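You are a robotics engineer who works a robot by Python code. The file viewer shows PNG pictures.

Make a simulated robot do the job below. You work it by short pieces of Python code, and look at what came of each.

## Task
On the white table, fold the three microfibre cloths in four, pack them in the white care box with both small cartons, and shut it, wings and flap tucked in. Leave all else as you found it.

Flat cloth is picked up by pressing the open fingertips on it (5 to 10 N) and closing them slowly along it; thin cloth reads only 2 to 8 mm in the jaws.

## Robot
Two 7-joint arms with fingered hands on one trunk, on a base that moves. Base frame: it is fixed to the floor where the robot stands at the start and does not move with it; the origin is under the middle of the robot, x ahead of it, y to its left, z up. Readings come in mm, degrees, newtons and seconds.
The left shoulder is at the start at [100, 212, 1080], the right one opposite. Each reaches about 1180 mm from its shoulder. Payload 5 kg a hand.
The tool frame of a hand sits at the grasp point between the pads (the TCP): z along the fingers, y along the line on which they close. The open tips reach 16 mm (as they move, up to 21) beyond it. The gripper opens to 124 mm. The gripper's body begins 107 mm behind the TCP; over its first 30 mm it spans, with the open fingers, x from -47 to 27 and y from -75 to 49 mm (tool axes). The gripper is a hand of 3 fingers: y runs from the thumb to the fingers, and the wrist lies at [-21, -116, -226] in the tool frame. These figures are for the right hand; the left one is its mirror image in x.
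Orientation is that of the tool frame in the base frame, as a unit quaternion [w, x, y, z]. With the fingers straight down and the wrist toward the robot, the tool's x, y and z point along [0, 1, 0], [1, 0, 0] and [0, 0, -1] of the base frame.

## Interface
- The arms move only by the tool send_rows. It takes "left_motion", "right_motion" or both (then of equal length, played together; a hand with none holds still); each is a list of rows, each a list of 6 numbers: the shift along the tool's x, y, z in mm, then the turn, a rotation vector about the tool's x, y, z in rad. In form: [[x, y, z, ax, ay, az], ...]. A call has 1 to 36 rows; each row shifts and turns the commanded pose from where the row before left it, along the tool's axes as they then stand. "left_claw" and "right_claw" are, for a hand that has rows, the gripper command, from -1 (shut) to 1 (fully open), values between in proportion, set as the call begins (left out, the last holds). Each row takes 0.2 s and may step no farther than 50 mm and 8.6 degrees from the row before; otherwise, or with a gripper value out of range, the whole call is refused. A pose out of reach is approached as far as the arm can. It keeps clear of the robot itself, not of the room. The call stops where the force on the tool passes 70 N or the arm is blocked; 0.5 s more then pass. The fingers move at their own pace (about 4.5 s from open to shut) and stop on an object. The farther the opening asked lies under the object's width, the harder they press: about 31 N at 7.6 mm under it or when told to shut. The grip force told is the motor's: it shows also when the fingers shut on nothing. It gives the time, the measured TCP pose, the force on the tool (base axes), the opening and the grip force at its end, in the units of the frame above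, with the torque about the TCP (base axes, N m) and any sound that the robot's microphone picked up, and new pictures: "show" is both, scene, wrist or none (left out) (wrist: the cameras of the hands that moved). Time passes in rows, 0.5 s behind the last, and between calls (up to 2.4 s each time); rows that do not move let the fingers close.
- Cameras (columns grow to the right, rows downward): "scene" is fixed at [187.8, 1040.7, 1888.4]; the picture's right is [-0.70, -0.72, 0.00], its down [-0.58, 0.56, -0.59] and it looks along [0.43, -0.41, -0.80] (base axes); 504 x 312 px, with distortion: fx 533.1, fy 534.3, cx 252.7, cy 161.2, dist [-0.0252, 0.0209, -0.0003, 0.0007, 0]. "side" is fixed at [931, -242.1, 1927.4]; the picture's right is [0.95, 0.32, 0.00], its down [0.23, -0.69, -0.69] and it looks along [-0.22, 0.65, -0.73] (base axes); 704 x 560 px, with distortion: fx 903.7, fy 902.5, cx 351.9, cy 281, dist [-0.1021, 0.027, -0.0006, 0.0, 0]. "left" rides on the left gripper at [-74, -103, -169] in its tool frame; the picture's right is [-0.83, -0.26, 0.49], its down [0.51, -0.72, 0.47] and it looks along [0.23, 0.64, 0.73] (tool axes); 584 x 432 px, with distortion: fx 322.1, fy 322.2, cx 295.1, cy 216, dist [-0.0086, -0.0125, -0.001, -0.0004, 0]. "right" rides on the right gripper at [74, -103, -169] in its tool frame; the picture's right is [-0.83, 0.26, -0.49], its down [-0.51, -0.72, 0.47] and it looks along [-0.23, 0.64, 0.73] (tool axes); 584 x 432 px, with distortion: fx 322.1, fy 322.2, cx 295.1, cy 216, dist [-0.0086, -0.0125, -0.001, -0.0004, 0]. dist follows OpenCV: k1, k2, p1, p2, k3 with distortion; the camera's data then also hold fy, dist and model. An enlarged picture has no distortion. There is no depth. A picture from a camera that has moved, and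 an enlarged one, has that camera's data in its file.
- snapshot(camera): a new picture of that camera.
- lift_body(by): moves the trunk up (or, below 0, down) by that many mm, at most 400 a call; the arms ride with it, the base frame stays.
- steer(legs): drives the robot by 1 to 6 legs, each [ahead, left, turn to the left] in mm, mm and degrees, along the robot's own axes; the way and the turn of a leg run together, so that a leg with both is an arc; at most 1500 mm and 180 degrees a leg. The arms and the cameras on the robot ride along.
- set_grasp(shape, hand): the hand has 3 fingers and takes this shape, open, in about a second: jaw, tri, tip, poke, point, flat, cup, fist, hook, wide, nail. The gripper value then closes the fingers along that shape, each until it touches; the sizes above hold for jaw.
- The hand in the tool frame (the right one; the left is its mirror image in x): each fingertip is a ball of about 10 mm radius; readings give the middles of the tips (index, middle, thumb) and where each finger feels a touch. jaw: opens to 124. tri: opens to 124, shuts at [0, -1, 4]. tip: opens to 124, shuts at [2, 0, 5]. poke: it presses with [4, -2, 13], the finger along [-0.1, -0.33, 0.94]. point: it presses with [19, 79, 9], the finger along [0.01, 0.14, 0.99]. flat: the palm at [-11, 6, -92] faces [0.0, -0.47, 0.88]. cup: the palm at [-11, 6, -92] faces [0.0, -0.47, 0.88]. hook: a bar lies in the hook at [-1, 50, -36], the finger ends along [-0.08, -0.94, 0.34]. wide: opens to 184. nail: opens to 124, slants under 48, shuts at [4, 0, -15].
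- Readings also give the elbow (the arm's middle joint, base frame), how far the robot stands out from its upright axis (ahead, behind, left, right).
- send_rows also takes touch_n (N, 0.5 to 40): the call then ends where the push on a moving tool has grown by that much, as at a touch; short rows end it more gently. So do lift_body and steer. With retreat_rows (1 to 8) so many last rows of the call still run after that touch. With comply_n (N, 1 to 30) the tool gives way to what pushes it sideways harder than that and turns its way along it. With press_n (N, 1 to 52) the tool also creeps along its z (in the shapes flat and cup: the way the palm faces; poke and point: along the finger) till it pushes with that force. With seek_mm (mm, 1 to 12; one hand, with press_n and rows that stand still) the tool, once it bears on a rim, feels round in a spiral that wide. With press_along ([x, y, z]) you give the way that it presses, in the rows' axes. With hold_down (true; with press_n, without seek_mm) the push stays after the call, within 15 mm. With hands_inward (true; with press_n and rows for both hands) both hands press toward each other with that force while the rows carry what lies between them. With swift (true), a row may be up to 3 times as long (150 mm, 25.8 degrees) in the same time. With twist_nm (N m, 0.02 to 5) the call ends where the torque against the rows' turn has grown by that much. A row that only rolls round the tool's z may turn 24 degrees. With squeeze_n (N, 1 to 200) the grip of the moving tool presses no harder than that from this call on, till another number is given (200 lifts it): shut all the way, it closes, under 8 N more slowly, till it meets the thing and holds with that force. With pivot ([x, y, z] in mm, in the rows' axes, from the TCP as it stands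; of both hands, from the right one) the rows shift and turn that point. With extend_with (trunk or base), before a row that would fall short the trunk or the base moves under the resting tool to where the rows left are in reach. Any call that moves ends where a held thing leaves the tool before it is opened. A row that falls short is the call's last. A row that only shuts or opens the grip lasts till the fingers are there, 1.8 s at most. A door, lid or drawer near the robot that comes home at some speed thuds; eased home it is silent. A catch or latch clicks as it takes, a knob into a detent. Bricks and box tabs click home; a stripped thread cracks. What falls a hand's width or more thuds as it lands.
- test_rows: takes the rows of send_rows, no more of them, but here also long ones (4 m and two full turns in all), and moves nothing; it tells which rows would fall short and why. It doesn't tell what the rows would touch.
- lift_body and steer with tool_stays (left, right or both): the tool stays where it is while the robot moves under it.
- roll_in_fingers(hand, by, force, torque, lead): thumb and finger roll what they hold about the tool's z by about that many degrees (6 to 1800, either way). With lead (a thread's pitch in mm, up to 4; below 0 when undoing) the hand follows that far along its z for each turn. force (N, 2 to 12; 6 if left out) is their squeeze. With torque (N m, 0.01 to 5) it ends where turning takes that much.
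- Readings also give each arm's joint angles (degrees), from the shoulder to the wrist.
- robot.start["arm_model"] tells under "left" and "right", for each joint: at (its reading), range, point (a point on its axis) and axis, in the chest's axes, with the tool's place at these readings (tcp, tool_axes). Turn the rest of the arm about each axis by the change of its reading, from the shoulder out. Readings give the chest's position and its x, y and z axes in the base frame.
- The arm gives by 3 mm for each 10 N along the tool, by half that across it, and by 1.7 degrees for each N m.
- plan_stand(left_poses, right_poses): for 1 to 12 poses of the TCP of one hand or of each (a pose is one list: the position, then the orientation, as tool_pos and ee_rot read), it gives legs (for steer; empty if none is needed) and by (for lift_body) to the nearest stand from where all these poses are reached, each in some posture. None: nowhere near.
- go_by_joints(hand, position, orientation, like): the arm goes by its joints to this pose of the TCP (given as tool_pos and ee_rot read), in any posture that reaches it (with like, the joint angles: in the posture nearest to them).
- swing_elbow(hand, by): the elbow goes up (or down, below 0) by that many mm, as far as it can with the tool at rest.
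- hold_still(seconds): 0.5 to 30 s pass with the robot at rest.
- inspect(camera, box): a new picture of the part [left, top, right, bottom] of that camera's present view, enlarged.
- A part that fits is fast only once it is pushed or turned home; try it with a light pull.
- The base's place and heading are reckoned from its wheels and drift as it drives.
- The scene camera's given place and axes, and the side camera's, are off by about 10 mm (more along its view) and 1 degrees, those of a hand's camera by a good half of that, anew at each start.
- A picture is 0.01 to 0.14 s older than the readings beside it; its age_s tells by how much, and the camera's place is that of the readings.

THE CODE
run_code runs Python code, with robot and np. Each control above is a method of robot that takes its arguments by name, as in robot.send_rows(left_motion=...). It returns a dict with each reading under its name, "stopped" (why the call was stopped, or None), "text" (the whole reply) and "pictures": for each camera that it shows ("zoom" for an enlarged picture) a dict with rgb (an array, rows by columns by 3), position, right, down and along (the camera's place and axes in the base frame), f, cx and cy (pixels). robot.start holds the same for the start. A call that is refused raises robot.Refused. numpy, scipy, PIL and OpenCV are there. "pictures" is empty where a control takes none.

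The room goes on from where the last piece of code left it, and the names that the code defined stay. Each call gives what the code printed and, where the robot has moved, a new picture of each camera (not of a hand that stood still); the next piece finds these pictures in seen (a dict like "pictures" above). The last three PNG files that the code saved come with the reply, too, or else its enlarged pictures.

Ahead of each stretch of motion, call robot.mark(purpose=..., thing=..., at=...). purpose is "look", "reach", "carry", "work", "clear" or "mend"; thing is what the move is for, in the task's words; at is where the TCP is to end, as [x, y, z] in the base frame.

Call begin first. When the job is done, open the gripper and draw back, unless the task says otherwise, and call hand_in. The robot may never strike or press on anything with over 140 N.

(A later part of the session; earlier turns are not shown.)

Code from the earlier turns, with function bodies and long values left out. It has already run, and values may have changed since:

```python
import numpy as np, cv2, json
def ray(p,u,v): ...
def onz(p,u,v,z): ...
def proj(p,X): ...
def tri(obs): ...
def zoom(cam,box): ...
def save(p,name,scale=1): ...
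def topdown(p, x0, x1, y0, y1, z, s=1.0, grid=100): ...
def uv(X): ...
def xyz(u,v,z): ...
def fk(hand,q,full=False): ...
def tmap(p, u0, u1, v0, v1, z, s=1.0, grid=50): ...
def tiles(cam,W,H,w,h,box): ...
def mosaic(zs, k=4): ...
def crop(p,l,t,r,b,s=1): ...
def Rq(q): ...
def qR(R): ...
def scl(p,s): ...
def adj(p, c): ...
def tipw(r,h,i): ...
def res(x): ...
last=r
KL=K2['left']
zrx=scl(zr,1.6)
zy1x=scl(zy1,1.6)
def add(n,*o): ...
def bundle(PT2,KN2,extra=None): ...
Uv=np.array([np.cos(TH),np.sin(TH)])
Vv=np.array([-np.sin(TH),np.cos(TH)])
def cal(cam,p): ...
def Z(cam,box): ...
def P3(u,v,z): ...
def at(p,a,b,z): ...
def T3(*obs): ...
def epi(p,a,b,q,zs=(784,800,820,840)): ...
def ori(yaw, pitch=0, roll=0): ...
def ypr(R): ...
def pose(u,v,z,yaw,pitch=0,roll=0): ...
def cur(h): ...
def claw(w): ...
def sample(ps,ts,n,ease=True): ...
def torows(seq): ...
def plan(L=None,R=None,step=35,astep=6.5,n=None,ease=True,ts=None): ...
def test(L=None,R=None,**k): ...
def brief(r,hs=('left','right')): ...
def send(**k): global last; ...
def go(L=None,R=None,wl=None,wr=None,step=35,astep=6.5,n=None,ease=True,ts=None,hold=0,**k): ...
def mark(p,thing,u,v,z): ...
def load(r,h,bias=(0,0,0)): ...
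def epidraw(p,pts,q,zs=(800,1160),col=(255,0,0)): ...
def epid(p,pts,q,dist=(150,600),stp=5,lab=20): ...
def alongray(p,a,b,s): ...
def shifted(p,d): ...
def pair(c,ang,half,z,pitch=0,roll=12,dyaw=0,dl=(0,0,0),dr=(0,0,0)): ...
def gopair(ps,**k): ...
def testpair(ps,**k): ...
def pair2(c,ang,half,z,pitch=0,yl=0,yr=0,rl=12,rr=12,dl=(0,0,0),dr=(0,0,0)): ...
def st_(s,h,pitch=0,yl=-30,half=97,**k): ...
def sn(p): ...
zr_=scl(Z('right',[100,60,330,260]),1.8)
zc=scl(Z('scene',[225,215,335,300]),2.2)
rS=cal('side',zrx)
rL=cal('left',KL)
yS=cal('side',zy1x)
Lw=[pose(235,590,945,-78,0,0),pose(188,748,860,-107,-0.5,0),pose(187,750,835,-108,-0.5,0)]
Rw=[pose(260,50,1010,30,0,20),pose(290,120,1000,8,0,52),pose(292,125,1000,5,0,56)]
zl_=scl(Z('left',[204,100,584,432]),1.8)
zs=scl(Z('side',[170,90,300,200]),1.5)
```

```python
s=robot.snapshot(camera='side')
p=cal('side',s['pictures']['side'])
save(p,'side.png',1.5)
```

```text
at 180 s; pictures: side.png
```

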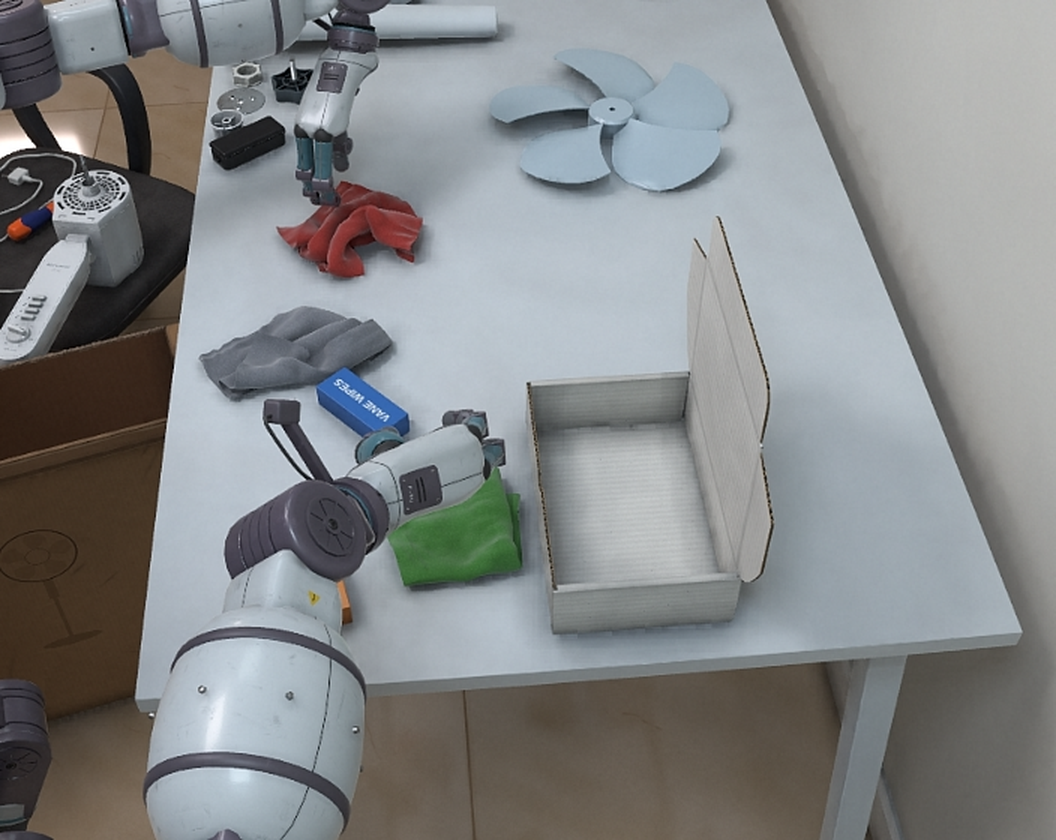

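```python
pz=Z('side',[165,75,305,195]); save(pz,'a.png')
pl=cal('left',robot.snapshot(camera='left')['pictures']['left']); save(pl,'b.png',1.6)
brief(last)
print(last['left_fingertips'])
print(pz['rgb'].shape)
print(last['text'])
```

```text
t 180.0 stopped None
left uvz [184.2 749.1 836. ] ypr [-107.9   -0.5   -0.1] F [-0.3, -0.1, 0.2] w 51.6 g 0.1 elb [-176.  699. 1080.] q [82, 64, -49, 66, 105, -108, -118]
right uvz [292.4 124.2 999.1] ypr [ 4.9 -0.2 55.9] F [1.0, -0.1, 1.1] w 38.3 g 0.1 elb [ 103. -517. 1102.] q [95, 62, -77, 135, 33, -41, 118]
  > left joints allow a turn about the tool's z of: [60.0, -270.0]
  > right joints allow a turn about the tool's z of: [100.0, -360.0]
[[-8.7, 35.8, 5.2], [16.2, 36.2, 5.4], [0.0, -36.9, 4.3]]
(563, 704, 3)
t: 180.0
left_tool_pos: [208.8, 1053.8, 836.0]
left_ee_rot: [-0.004, 0.999, 0.053, -0.001]
left_wrist_force: [-0.3, -0.1, 0.2]
left_ft_torque: [0.06, -0.05, 0.06]
left_gripper_width: 51.6
left_grasp_force: 0.1
left_shape: jaw
left_fingertips: [[-8.7, 35.8, 5.2], [16.2, 36.2, 5.4], [0.0, -36.9, 4.3]]
left_joint angles: [81.9, 64.3, -48.8, 65.5, 105.0, -108.4, -118.3]
left_elbow: [-100.2, 862.1, 1080.0]
right_tool_pos: [561.2, 526.5, 999.1]
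right_ee_rot: [-0.404, 0.45, 0.76, 0.237]
right_wrist_force: [1.0, -0.1, 1.1]
right_ft_torque: [-0.16, 0.04, 0.17]
right_gripper_width: 38.3
right_grasp_force: 0.1
right_shape: jaw
right_fingertips: [[8.3, 30.3, 5.0], [-15.5, 29.1, 6.3], [0.2, -31.5, 4.0]]
right_joint angles: [94.9, 61.7, -76.6, 134.8, 32.7, -40.6, 117.8]
right_elbow: [648.0, -136.0, 1101.9]
left joints allow a turn about the tool's z of: [60.0, -270.0]
right joints allow a turn about the tool's z of: [100.0, -360.0]
trunk travel left (down, up): [-399.0, 165.0]
robot x, y, heading: [37.5, 188.6, 34.9]
stands out: [770.0, 270.0, 790.0, 700.0]
chest position: [86.3, 222.3, 1213.3]
chest axes: [[0.7103, 0.4981, -0.4973], [-0.5741, 0.8188, 0.0001], [0.4072, 0.2855, 0.8676]]
at 180 s; pictures: a.png, b.png
```

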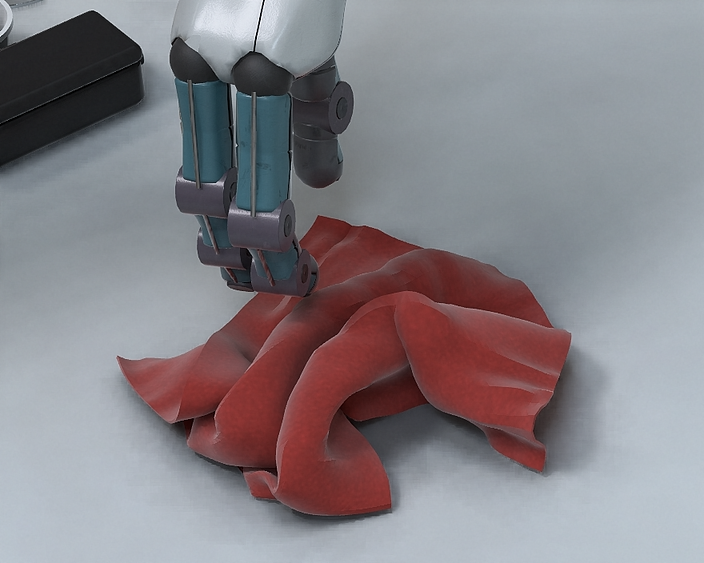

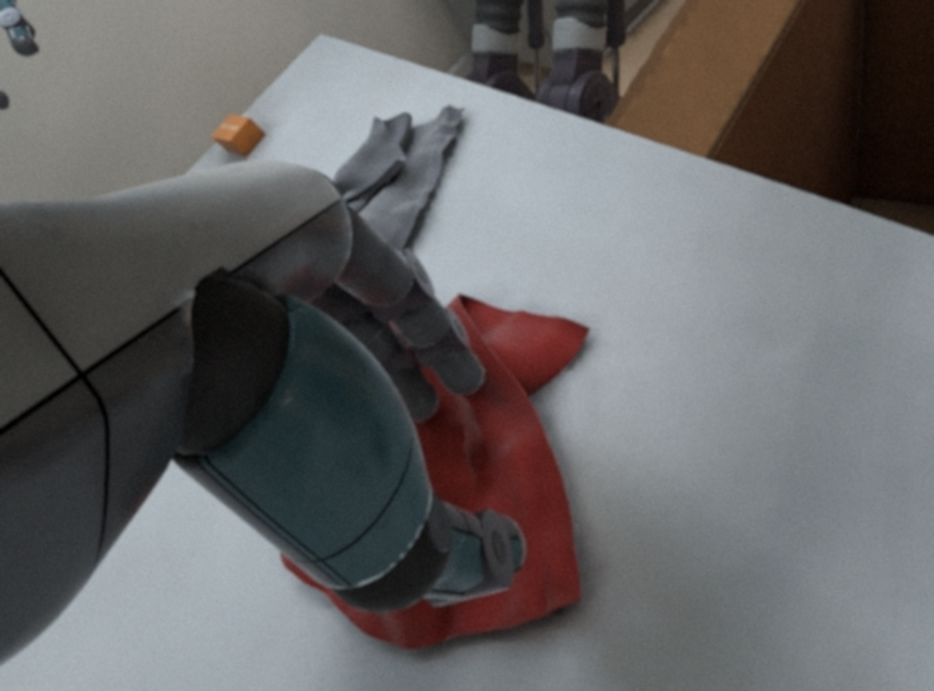

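```python
q=scl(pl,1.6)
for a,b in [(580,602),(573,520),(560,460),(530,395),(415,648),(490,630)]:
    print((a,b),at(q,a,b,780))
im=np.ascontiguousarray(q['rgb'].copy())
P,R=pose(184,749,793,-108,-0.5,0)
for t in ([-8.7,39,15],[16.2,39,15],[0,-40,15]):
    X=P+R@np.array(t);x,y=proj(q,X)[0];cv2.circle(im,(int(x),int(y)),4,(0,255,0),-1);print(uv(X))
save(im,'b.png')
m=tmap(cal('side',robot.inspect(camera='side',box=[165,75,305,195])['pictures']['zoom']),80,330,580,830,786,3,25)
save(m,'a.png')
```

```text
(580, 602) [194.5 803.5 780. ]
(573, 520) [175.3 777.5 780. ]
(560, 460) [161.8 752.9 780. ]
(530, 395) [150.5 715.3 780. ]
(415, 648) [267.6 769.2 780. ]
(490, 630) [233.  786.6 780. ]
[163.7 714.7 777.7]
[187.4 707.  777.7]
[196.4 787.2 778.3]
at 180 s; pictures: b.png, a.png
```

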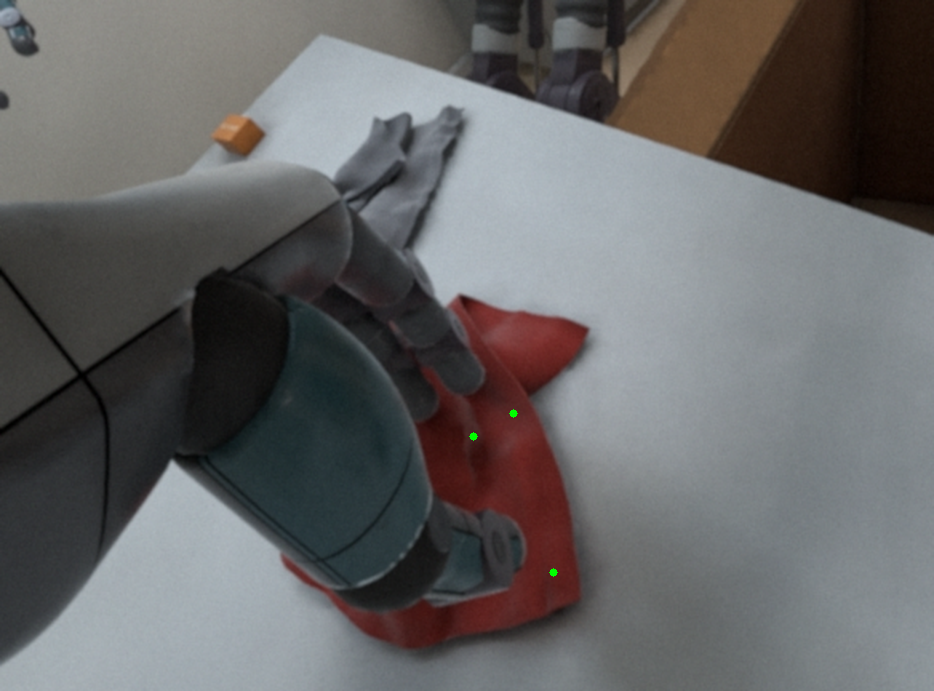

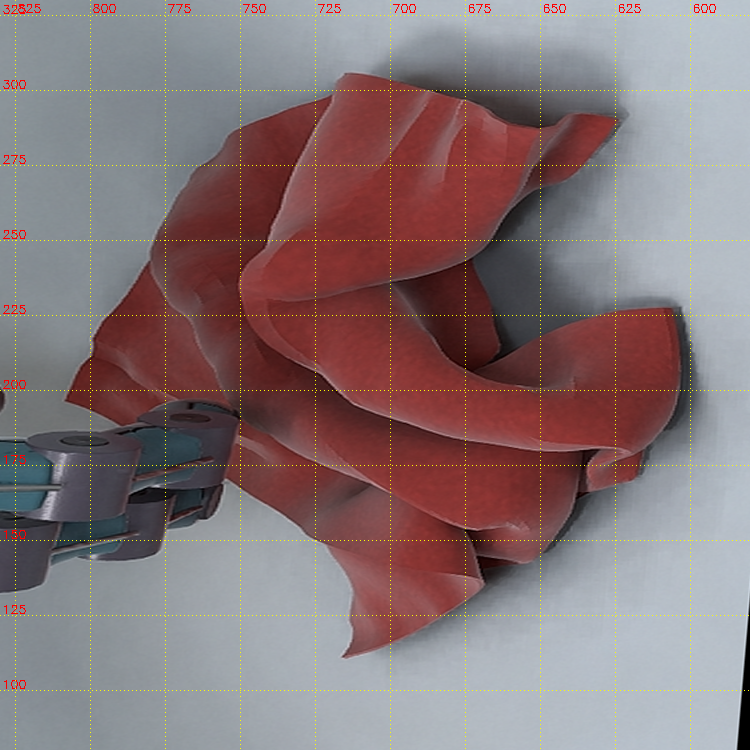

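```python
bias=np.array(last['left_ft_torque'])
mark('reach','red cloth',186,750,794)
r=go(L=[pose(186,750,803,-108,-0.5,0)],wl=58,step=12)
r=send(left_motion=[[0]*6]*7,press_n=9)
print(load(r,'left',bias), r['left_ft_torque'])
pz=Z('side',[165,75,305,195]); save(pz,'a.png')
pl=cal('left',robot.snapshot(camera='left')['pictures']['left']); save(pl,'b.png',1.6)
```

```text
t 181.0 stopped None
left uvz [185.7 750.  802.6] ypr [-107.9   -0.4   -0.2] F [-0.1, -0.2, 0.2] w 56.3 g 0.0 elb [-170.  694. 1067.] q [80, 63, -49, 63, 104, -107, -121]
  > left joints allow a turn about the tool's z of: [60.0, -270.0]
t 183.1 stopped None
left uvz [185.7 749.7 794.2] ypr [-107.9   -0.5    0. ] F [0.2, 0.7, 8.3] w 58.6 g 0.1 elb [-170.  693. 1063.] q [80, 62, -49, 63, 103, -106, -121]
  > left_mean force: [-0.15, 0.2, 5.4]
  > right_mean force: [0.87, 0.08, 1.1]
  > left joints allow a turn about the tool's z of: [60.0, -270.0]
[3.  2.8] [0.05, -0.08, 0.06]
at 183 s; pictures: scene, left, side, a.png, b.png
```

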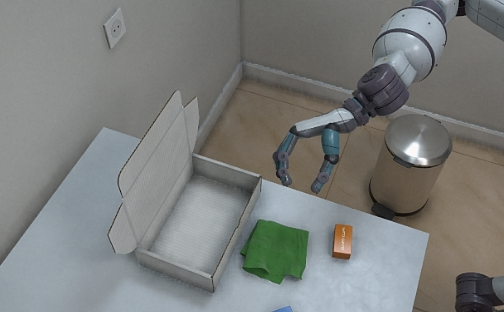

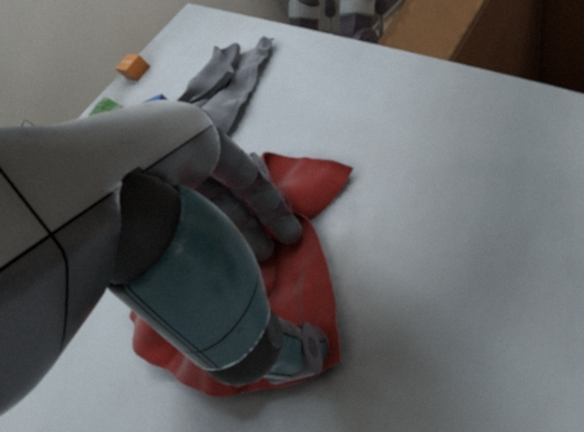

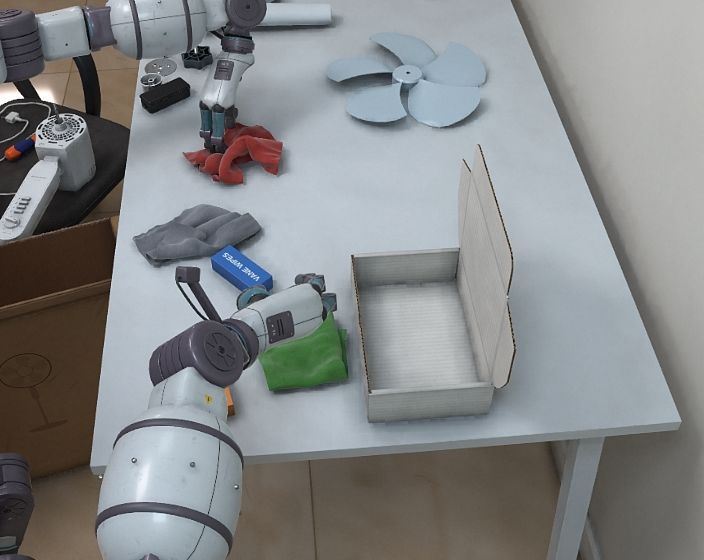

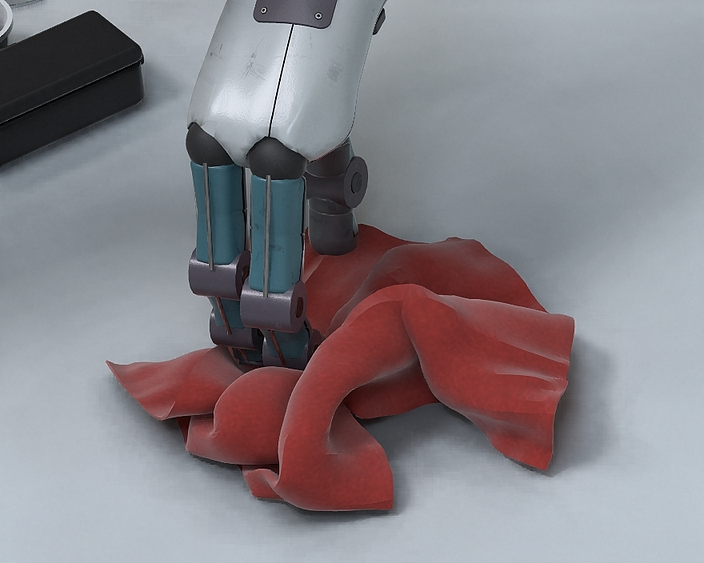

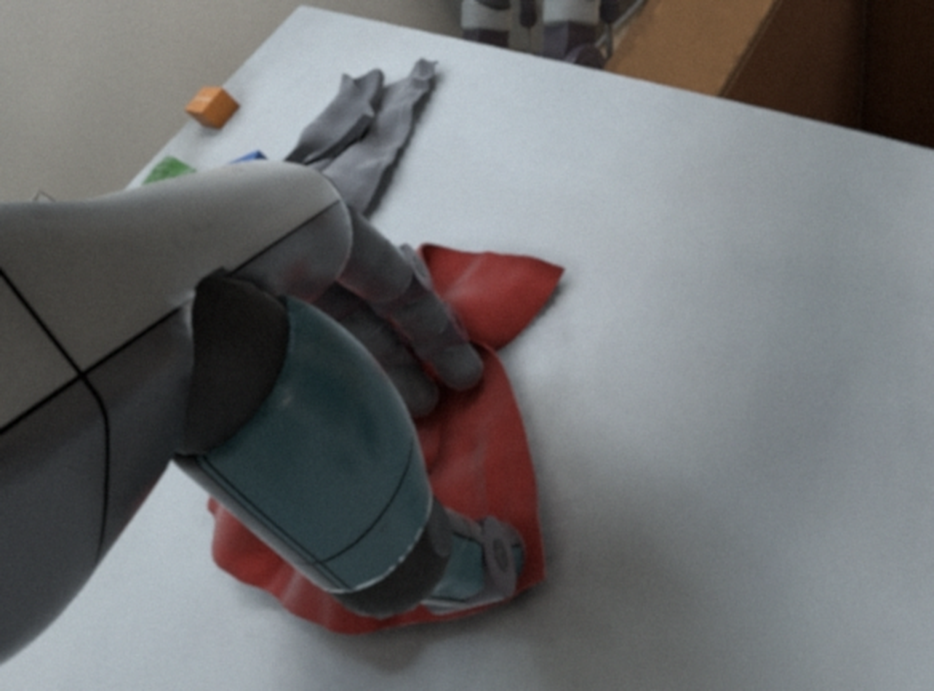

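```python
mark('work','red cloth',186,750,794)
r=send(left_motion=[[0]*6]*14,left_claw=-1,press_n=10)
pz=Z('side',[165,75,305,195]); save(pz,'a.png')
pl=cal('left',robot.snapshot(camera='left')['pictures']['left']); save(pl,'b.png',1.6)
```

```text
t 188.6 stopped None
left uvz [185.4 750.9 794.5] ypr [-107.7   -0.9    0.2] F [-0.6, 0.7, 9.9] w 0.0 g 30.8 elb [-171.  693. 1063.] q [79, 63, -49, 63, 103, -106, -121]
  > left_mean force: [-0.56, 0.93, 9.67]
  > left_touch: [-, -, [-1.7, -15.8, 17.1]]
  > right_mean force: [0.84, -0.15, 1.22]
  > left joints allow a turn about the tool's z of: [60.0, -270.0]
at 189 s; pictures: scene, left, side, a.png, b.png
```

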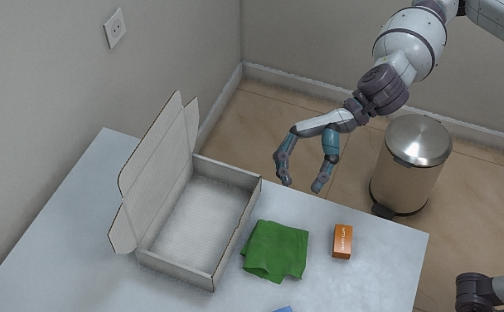

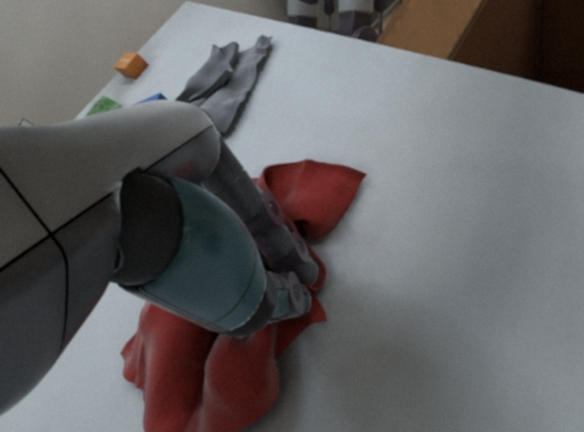

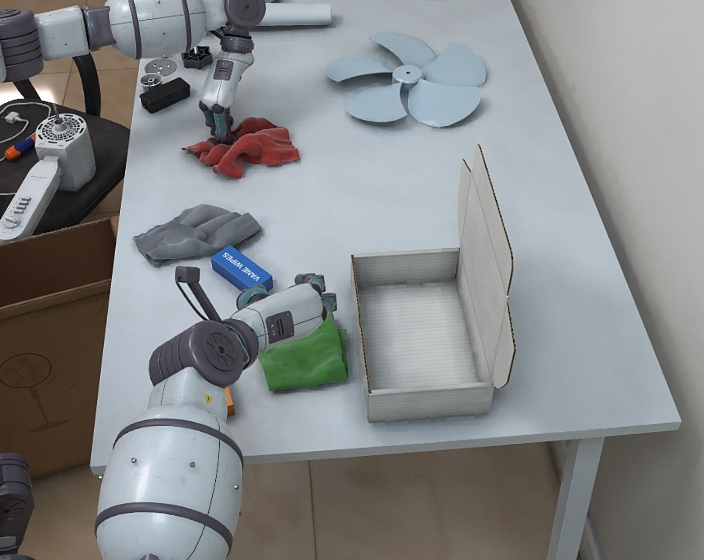

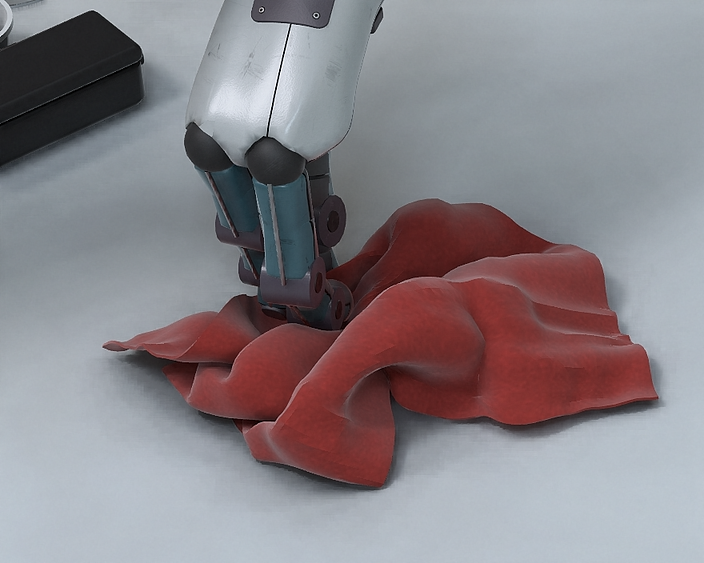

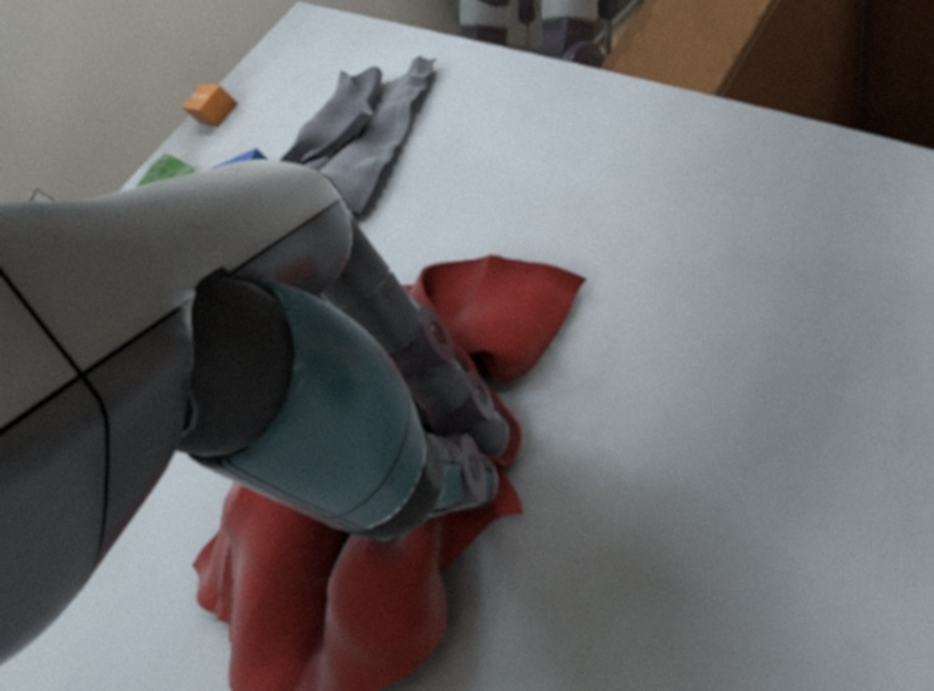

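```python
mark('carry','red cloth',345,470,1140)
Lp=[pose(190,745,860,-106),pose(235,690,1020,-92),pose(300,580,1125,-72),pose(345,470,1140,-60)]
test(L=Lp)
r=go(L=Lp,step=30,hold=3)
pz=Z('side',[150,0,400,280]); save(pz,'a.png')
pr=cal('right',robot.snapshot(camera='right')['pictures']['right']); save(pr,'b.png',1.6)
```

```text
20 rows: every row is in reach
left fingertips at the last pose, as now bent (base frame): [[467.0, 856.0, 1130.0], [483.0, 874.0, 1131.0], [463.0, 873.0, 1131.0]]
t 193.9 stopped None
left uvz [ 346.3  471.  1135.4] ypr [-60.    0.2  -0.4] F [-0.2, -0.2, 0.1] w 0.0 g 31.2 elb [ -65.  670. 1138.] q [103, 53, -44, 90, 102, -92, -35]
  > left_mean force: [-0.22, -0.46, -0.08]
  > right_mean force: [1.05, 0.02, 1.0]
  > left joints allow a turn about the tool's z of: [130.0, -220.0]
at 195 s; pictures: scene, left, side, a.png, b.png
```

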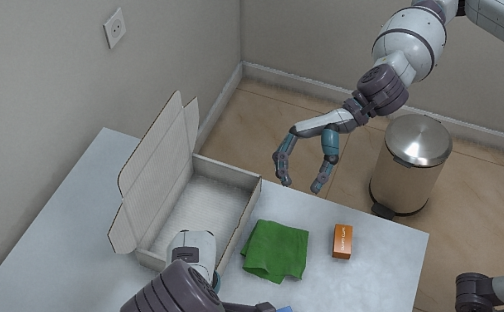

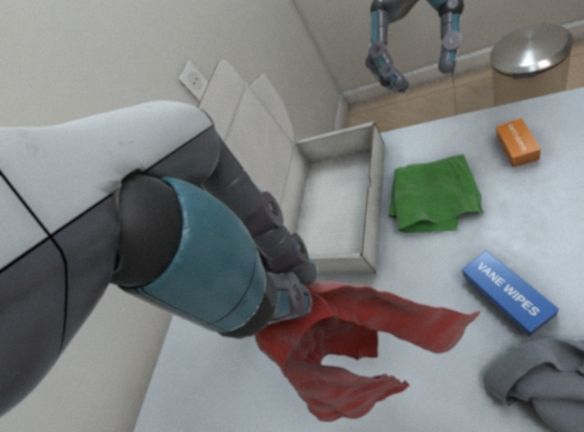

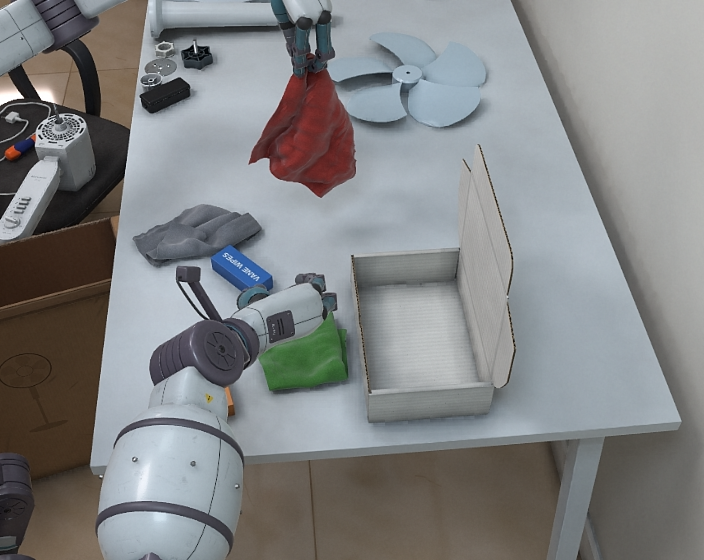

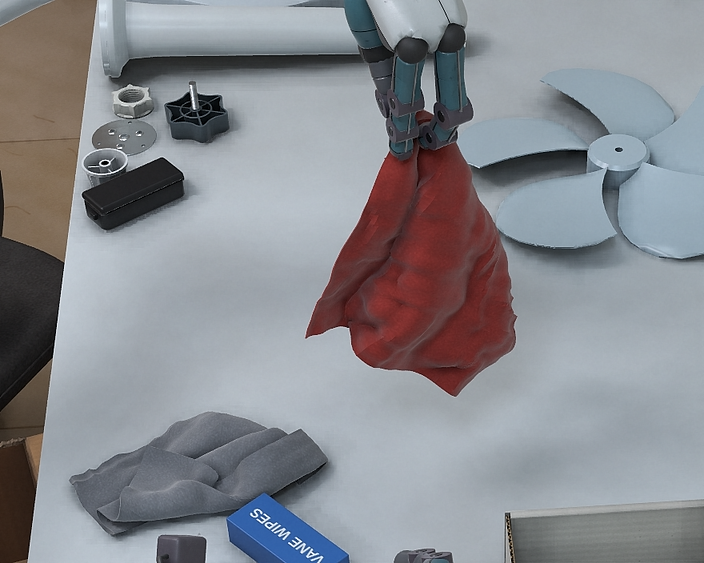

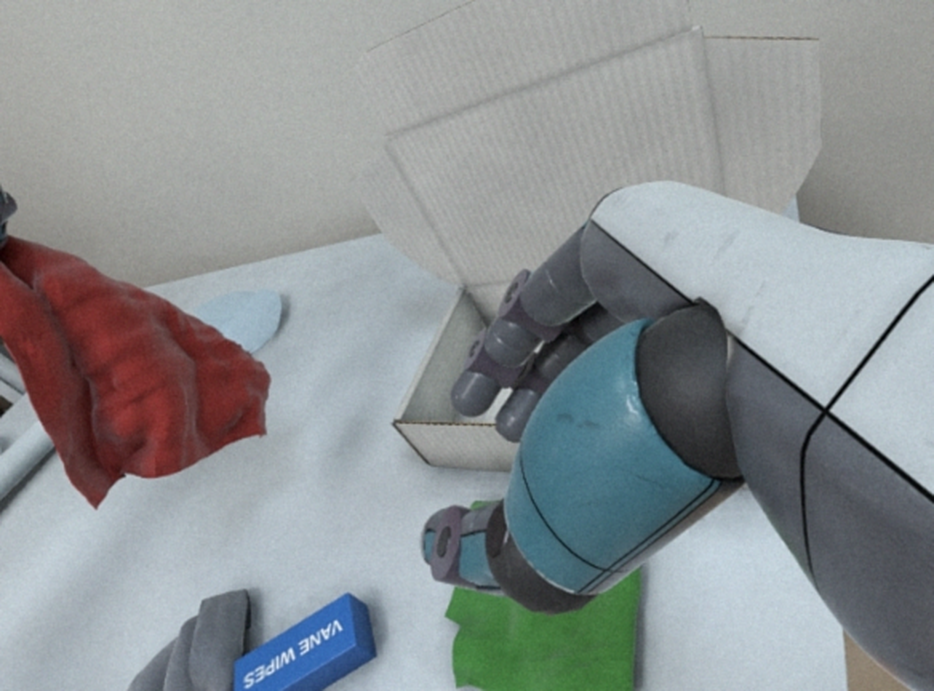

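```python
ps=Z('side',[235,60,385,210]); save(ps,'a.png')
pl=Z('left',[240,250,490,432]); save(pl,'b.png')
pr=Z('right',[0,130,200,330]); save(pr,'c.png')
print(ps['rgb'].shape,pl['rgb'].shape,pr['rgb'].shape)
```

```text
(563, 704, 3) (436, 584, 3) (436, 584, 3)
at 198 s; pictures: a.png, b.png, c.png
```

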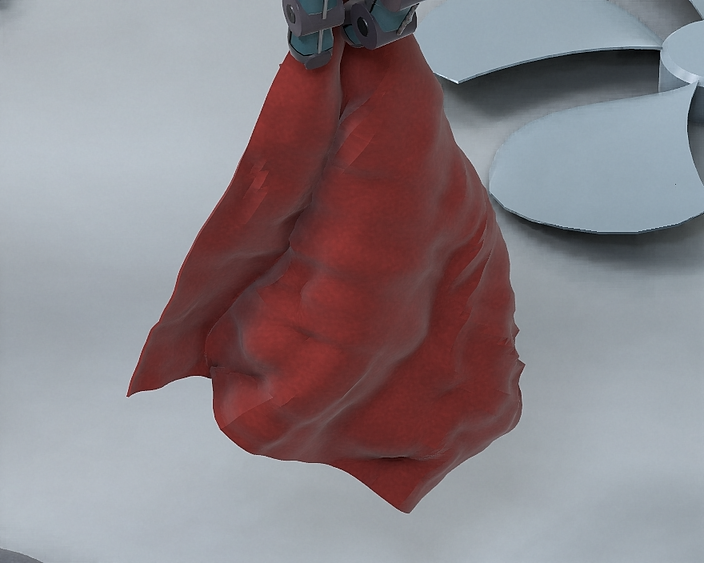

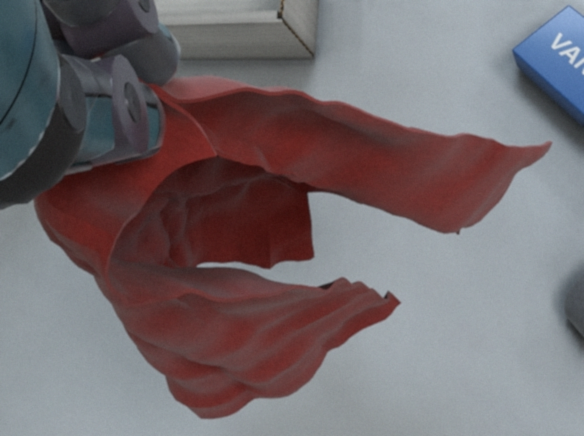

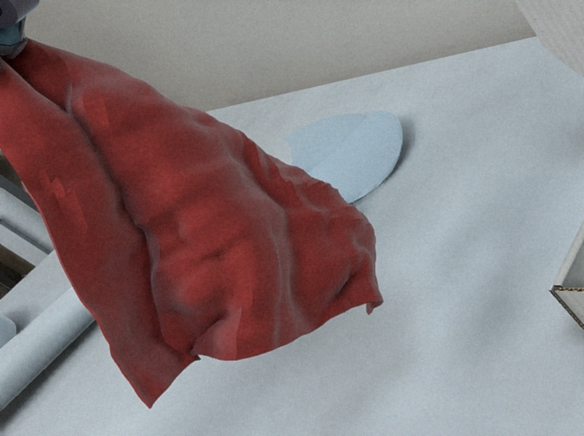

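```python
print('R1',T3((ps,128,396),(pl,551,143),(pr,150,408)))
print('R1 s+l',T3((ps,128,396),(pl,551,143)),T3((ps,128,396),(pr,150,408)))
print('bottom',T3((ps,408,513),(pl,313,259),(pr,368,313)))
im=epid(pl,[(551,143),(460,233),(400,301),(215,155),(470,137),(370,112),(510,190)],ps,(150,600),5,50);save(im,'a.png')
im=epid(pl,[(551,143),(460,233),(400,301),(215,155),(470,137),(370,112),(510,190)],pr,(150,600),5,50);save(im,'b.png')
```

```text
R1 (array([251. , 437.4, 968. ]), [1.7, 0.2, 1.8])
R1 s+l (array([251.9, 437.2, 967.6]), [0.8, 0.8]) (array([251.1, 439.9, 966.5]), [1.7, 1.7])
bottom (array([376.2, 481. , 858.3]), [5.7, 0.8, 5.3])
at 198 s; pictures: a.png, b.png
```

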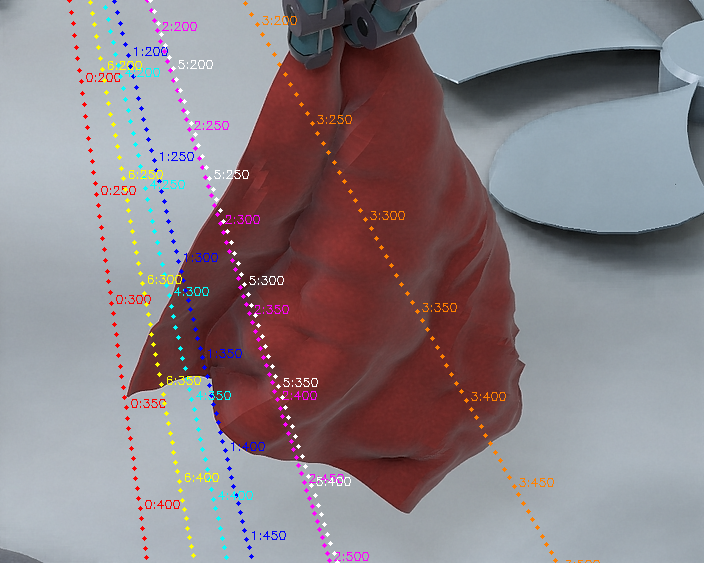

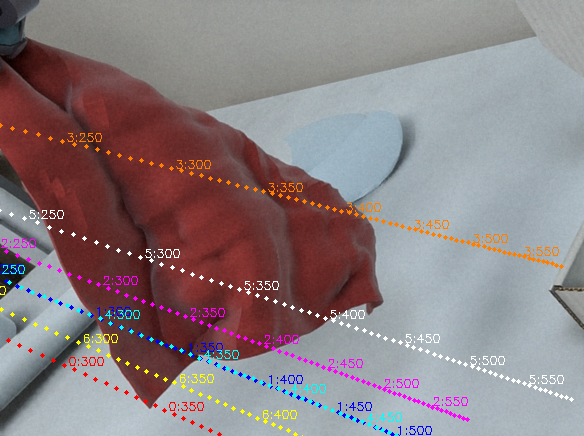

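```python
A=alongray(pl,551,143,347)
for nm,(a,b,s) in {'c':(551,143,347),'low edge mid':(510,190,352),'low edge far':(460,233,358),'up edge1':(470,137,303),'up edge2':(370,112,262)}.items():
    print(nm,alongray(pl,a,b,s))
print(T3((ps,152,330),(pl,470,137),(pr,110,345)))
print(T3((ps,195,378),(pl,460,233),(pr,190,362)))
print(T3((ps,160,386),(pl,510,190),(pr,170,385)))
print(T3((ps,205,222),(pl,370,112)))
```

```text
c [251.3 436.5 965.2]
low edge mid [267.2 454.3 957. ]
low edge far [287.  472.  950.2]
up edge1 [ 274.5  447.8 1009.9]
up edge2 [ 298.2  453.7 1056.1]
(array([ 269.1,  444.8, 1000.6]), [4.2, 6.7, 3.5])
(array([283.8, 471.5, 950.5]), [2.9, 3.1, 1.7])
(array([266.2, 454.6, 959.3]), [1.0, 0.8, 1.3])
(array([ 295.8,  451.5, 1050. ]), [3.9, 3.9])
at 198 s; pictures: none, as the robot has not moved
```

```python
def dirw(d): d=np.array(d,float); return np.r_[d[0]*Uv+d[1]*Vv,d[2]]
def frame(x,z):
    x=dirw(x);x/=np.linalg.norm(x);z=dirw(z);z-=x*(x@z);z/=np.linalg.norm(z);return np.c_[x,np.cross(z,x),z]
def off(P,x=0,y=0,z=0): return (P[0]+P[1]@np.array([x,y,z],float),P[1])
Rg=frame((0.45,0.16,0.88),(0.67,0.67,-0.31));print(ypr(Rg))
print(T3((ps,250,455),(pr,240,360)),T3((ps,208,350),(pr,160,300)))
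Cn=(xyz(251,437,966),Rg)
G=off(Cn,23,0,15);PG=off(G,0,0,-62)
print(uv(G[0]),uv(PG[0]))
t=test(R=[PG]);t=test(R=[PG,G])
```

```text
[-48.8 -11.3  63.7]
(array([297.5, 432.5, 941.2]), [9.0, 9.0]) (array([ 289.5,  415.6, 1008.5]), [0.3, 0.3])
[270.6 450.5 979.7] [ 232.4  409.8 1006.6]
12 rows: every row is in reach
right fingertips at the last pose, as now bent (base frame): [[421.0, 758.0, 1005.0], [412.0, 750.0, 984.0], [364.0, 779.0, 1010.0]]
14 rows: every row is in reach
right fingertips at the last pose, as now bent (base frame): [[440.0, 811.0, 978.0], [431.0, 803.0, 957.0], [382.0, 832.0, 984.0]]
at 198 s; pictures: scene, side
```

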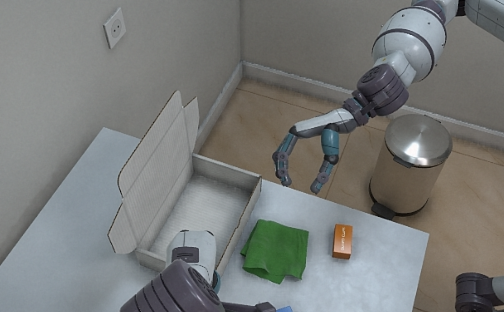

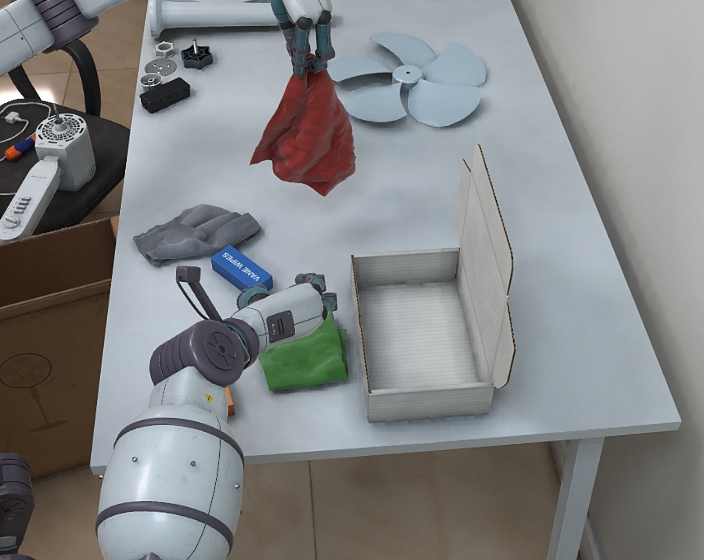

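```python
mark('reach','red cloth',*uv(G[0]))
PG=off(G,0,0,-50)
r=go(R=[off(G,0,0,-120),PG],wr=32,step=30,hold=2)
def tips_on(p,P,h='right',w=32,col=(0,255,0)):
    im=np.ascontiguousarray(np.asarray(p['rgb']).astype(np.uint8).copy());s=1 if h=='right' else -1
    for t in ([8*s,w/2+10,5],[-16*s,w/2+10,5],[0,-w/2-11,4]):
        x,y=proj(p,P[0]+P[1]@np.array(t,float))[0];cv2.circle(im,(int(x),int(y)),4,col,-1)
    return im
def intool(X,h): P=cur(h);return (P[1].T@(xyz(*X)-P[0])).round(1)
ps=Z('side',[200,90,350,240]); save(tips_on(ps,cur('right')),'a.png')
pl=Z('left',[334,230,584,412]); save(tips_on(pl,cur('right')),'b.png')
pr=Z('right',[130,150,380,400]); save(tips_on(pr,G),'c.png')
```

```text
t 199.4 stopped None
right uvz [ 228.7  203.6 1018.5] ypr [-9.6 -2.4 59. ] F [1.0, 0.2, 0.7] w 33.1 g 0.1 elb [ 170. -404. 1029.] q [90, 44, -74, 144, 15, -75, 139]
  > right hand out of reach, approached as far as the arm can: row 5 (row 5: joint 4 at its end (1 is at the shoulder); short by 29.0 mm and 5.0 degrees)
  > right joints allow a turn about the tool's z of: [60.0, -350.0]
at 201 s; pictures: scene, right, side, a.png, b.png, c.png
```

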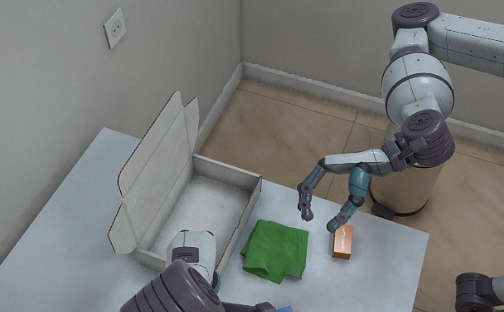

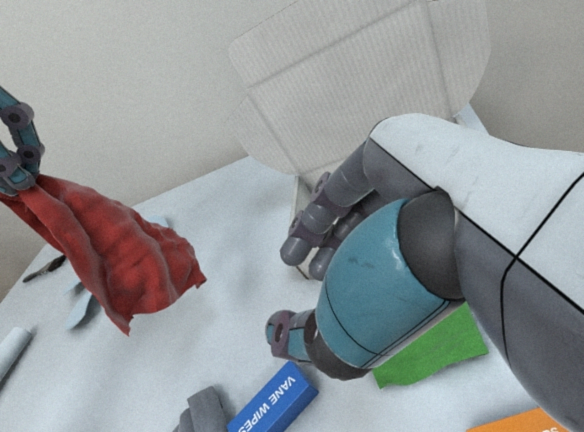

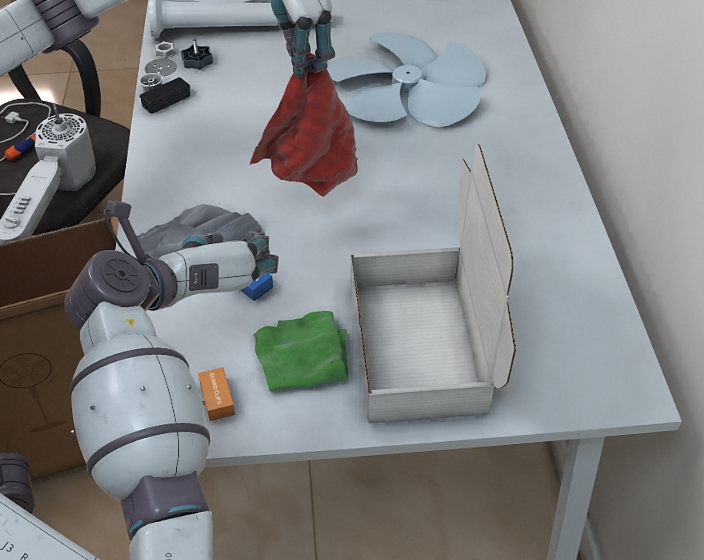

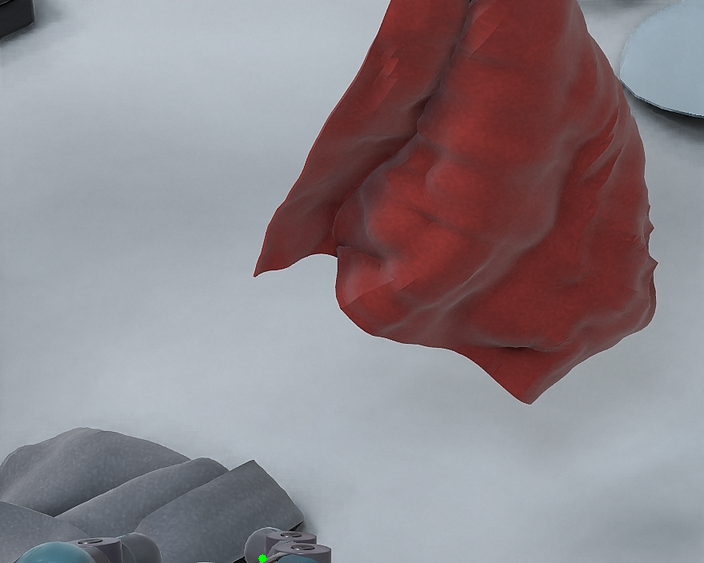

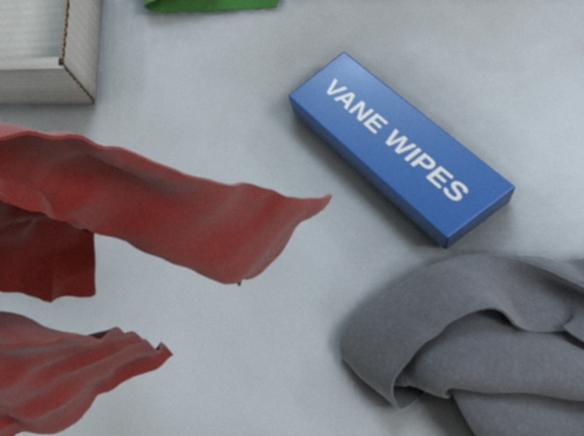

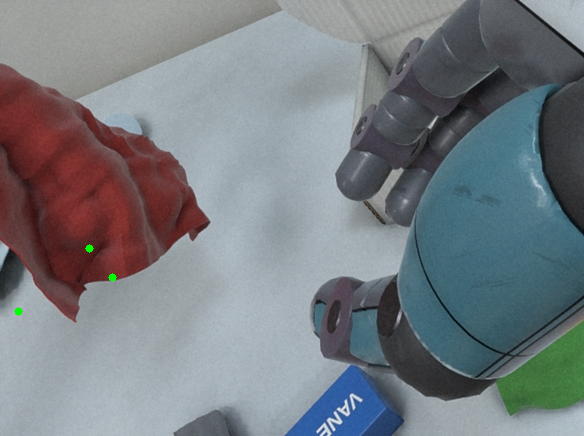

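```python
def ok(t): return 'every row is in reach' in t['text']
def gos(L=None,R=None,**k):
    kk={a:k[a] for a in('step','astep','n','ease','ts') if a in k}
    t=test(L,R,**kk)
    if ok(t): return go(L,R,**k)
    print('NOT MOVED')
mid=pose(250,300,1010,-22,-5,61)
r=gos(R=[mid,PG],wr=32,step=30,hold=2)
ps=Z('side',[170,90,350,240]); save(tips_on(ps,cur('right')),'a.png')
pl=Z('left',[334,230,584,412]); save(tips_on(pl,cur('right')),'b.png')
pr=Z('right',[130,150,380,400]); save(tips_on(pr,G),'c.png')
```

```text
10 rows: every row is in reach
right fingertips at the last pose, as now bent (base frame): [[421.0, 770.0, 1001.0], [413.0, 762.0, 980.0], [371.0, 787.0, 1005.0]]
t 204.3 stopped None
right uvz [ 240.5  417.  1001.4] ypr [-49.  -11.1  63.6] F [0.5, -0.1, 0.9] w 33.3 g 0.0 elb [106. -16. 873.] q [74, -6, -70, 112, -24, -115, 146]
  > left_mean force: [-0.2, -0.32, 0.07]
  > right_mean force: [0.44, 0.03, 1.31]
  > right joints allow a turn about the tool's z of: [30.0, -250.0]
at 206 s; pictures: scene, right, side, a.png, b.png, c.png
```

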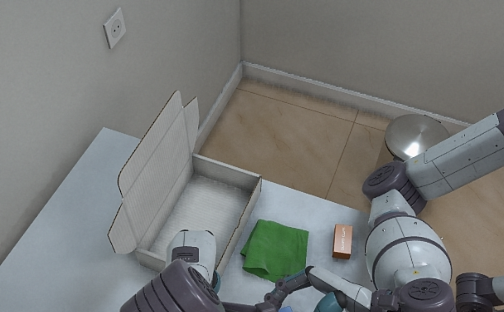

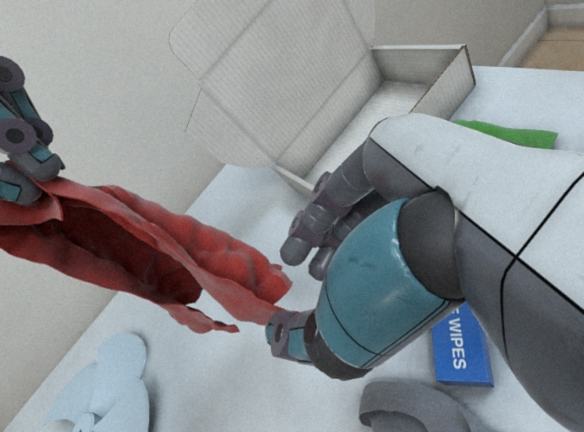

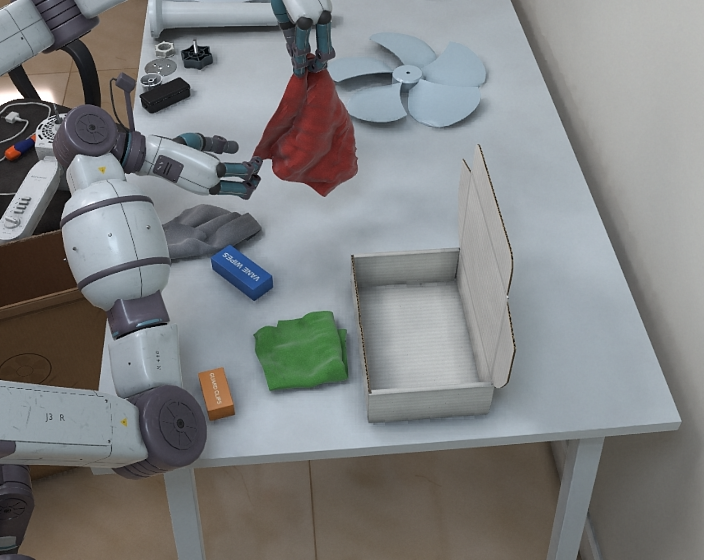

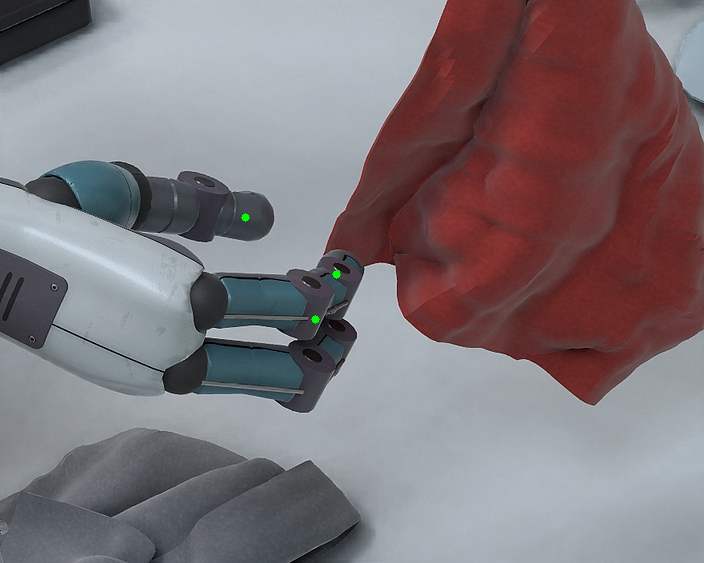

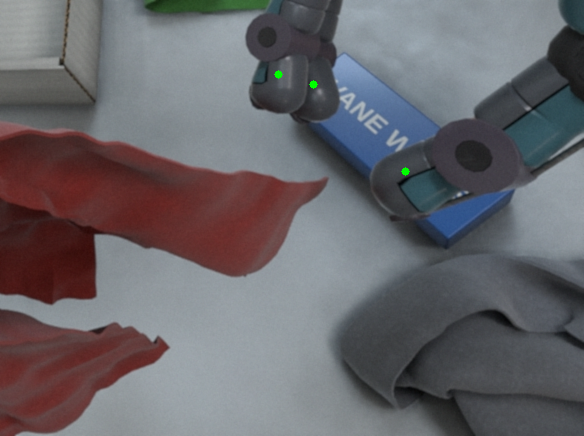

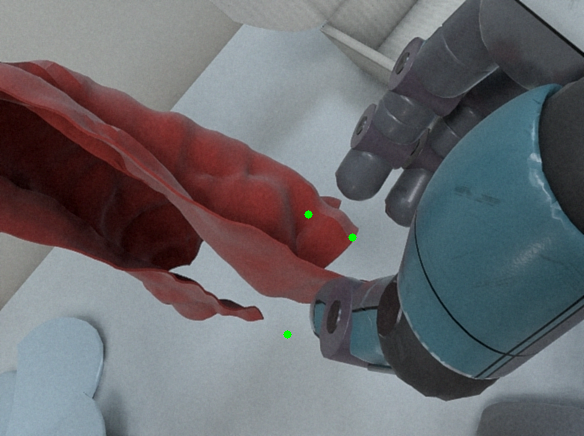

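```python
am=robot.start['arm_model'];print(am['right'])
print([k for k in last.keys()])
```

```text
{'at': [128.36, 30.26, -79.52, 118.07, 59.51, -96.45, 82.89], 'range': [[-66.0, 170.0], [-23.0, 147.0], [-147.0, 147.0], [2.0, 144.0], [-164.0, 164.0], [-115.0, 115.0], [-172.0, 172.0]], 'point': [[20.0, -128.0, 0.0], [20.0, -211.7, 0.0], [117.2, -284.1, 76.9], [353.9, -422.3, 272.6], [369.4, -284.6, 317.7], [346.8, 11.7, 361.2], [399.5, 11.7, 345.7]], 'axis': [[0.0, -1.0, 0.0], [0.6205, 0.0, -0.7842], [0.6773, -0.504, 0.536], [-0.6821, -0.1571, 0.7142], [-0.0754, 0.9866, 0.145], [0.2808, -0.1186, 0.9524], [0.9592, 0.0009, -0.2827]], 'slides': [False, False, False, False, False, False, False], 'tcp': [574.1, 33.0, 249.0], 'tool_axes': [[-0.0023, 1.0, -0.0047], [0.803, 0.0047, 0.596], [0.596, -0.0024, -0.803]]}
['stopped', 'text', 't', 'left_tool_pos', 'left_ee_rot', 'left_wrist_force', 'left_mean force', 'left_ft_torque', 'left_gripper_width', 'left_grasp_force', 'left_shape', 'left_fingertips', 'left_joint angles', 'left_elbow', 'right_tool_pos', 'right_ee_rot', 'right_wrist_force', 'right_mean force', 'right_ft_torque', 'right_gripper_width', 'right_grasp_force', 'right_shape', 'right_fingertips', 'right_joint angles', 'right_elbow', "right joints allow a turn about the tool's z of", 'trunk travel left (down, up)', 'robot x, y, heading', 'stands out', 'chest position', 'chest axes', 'pictures']
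at 206 s; pictures: none, as the robot has not moved
```

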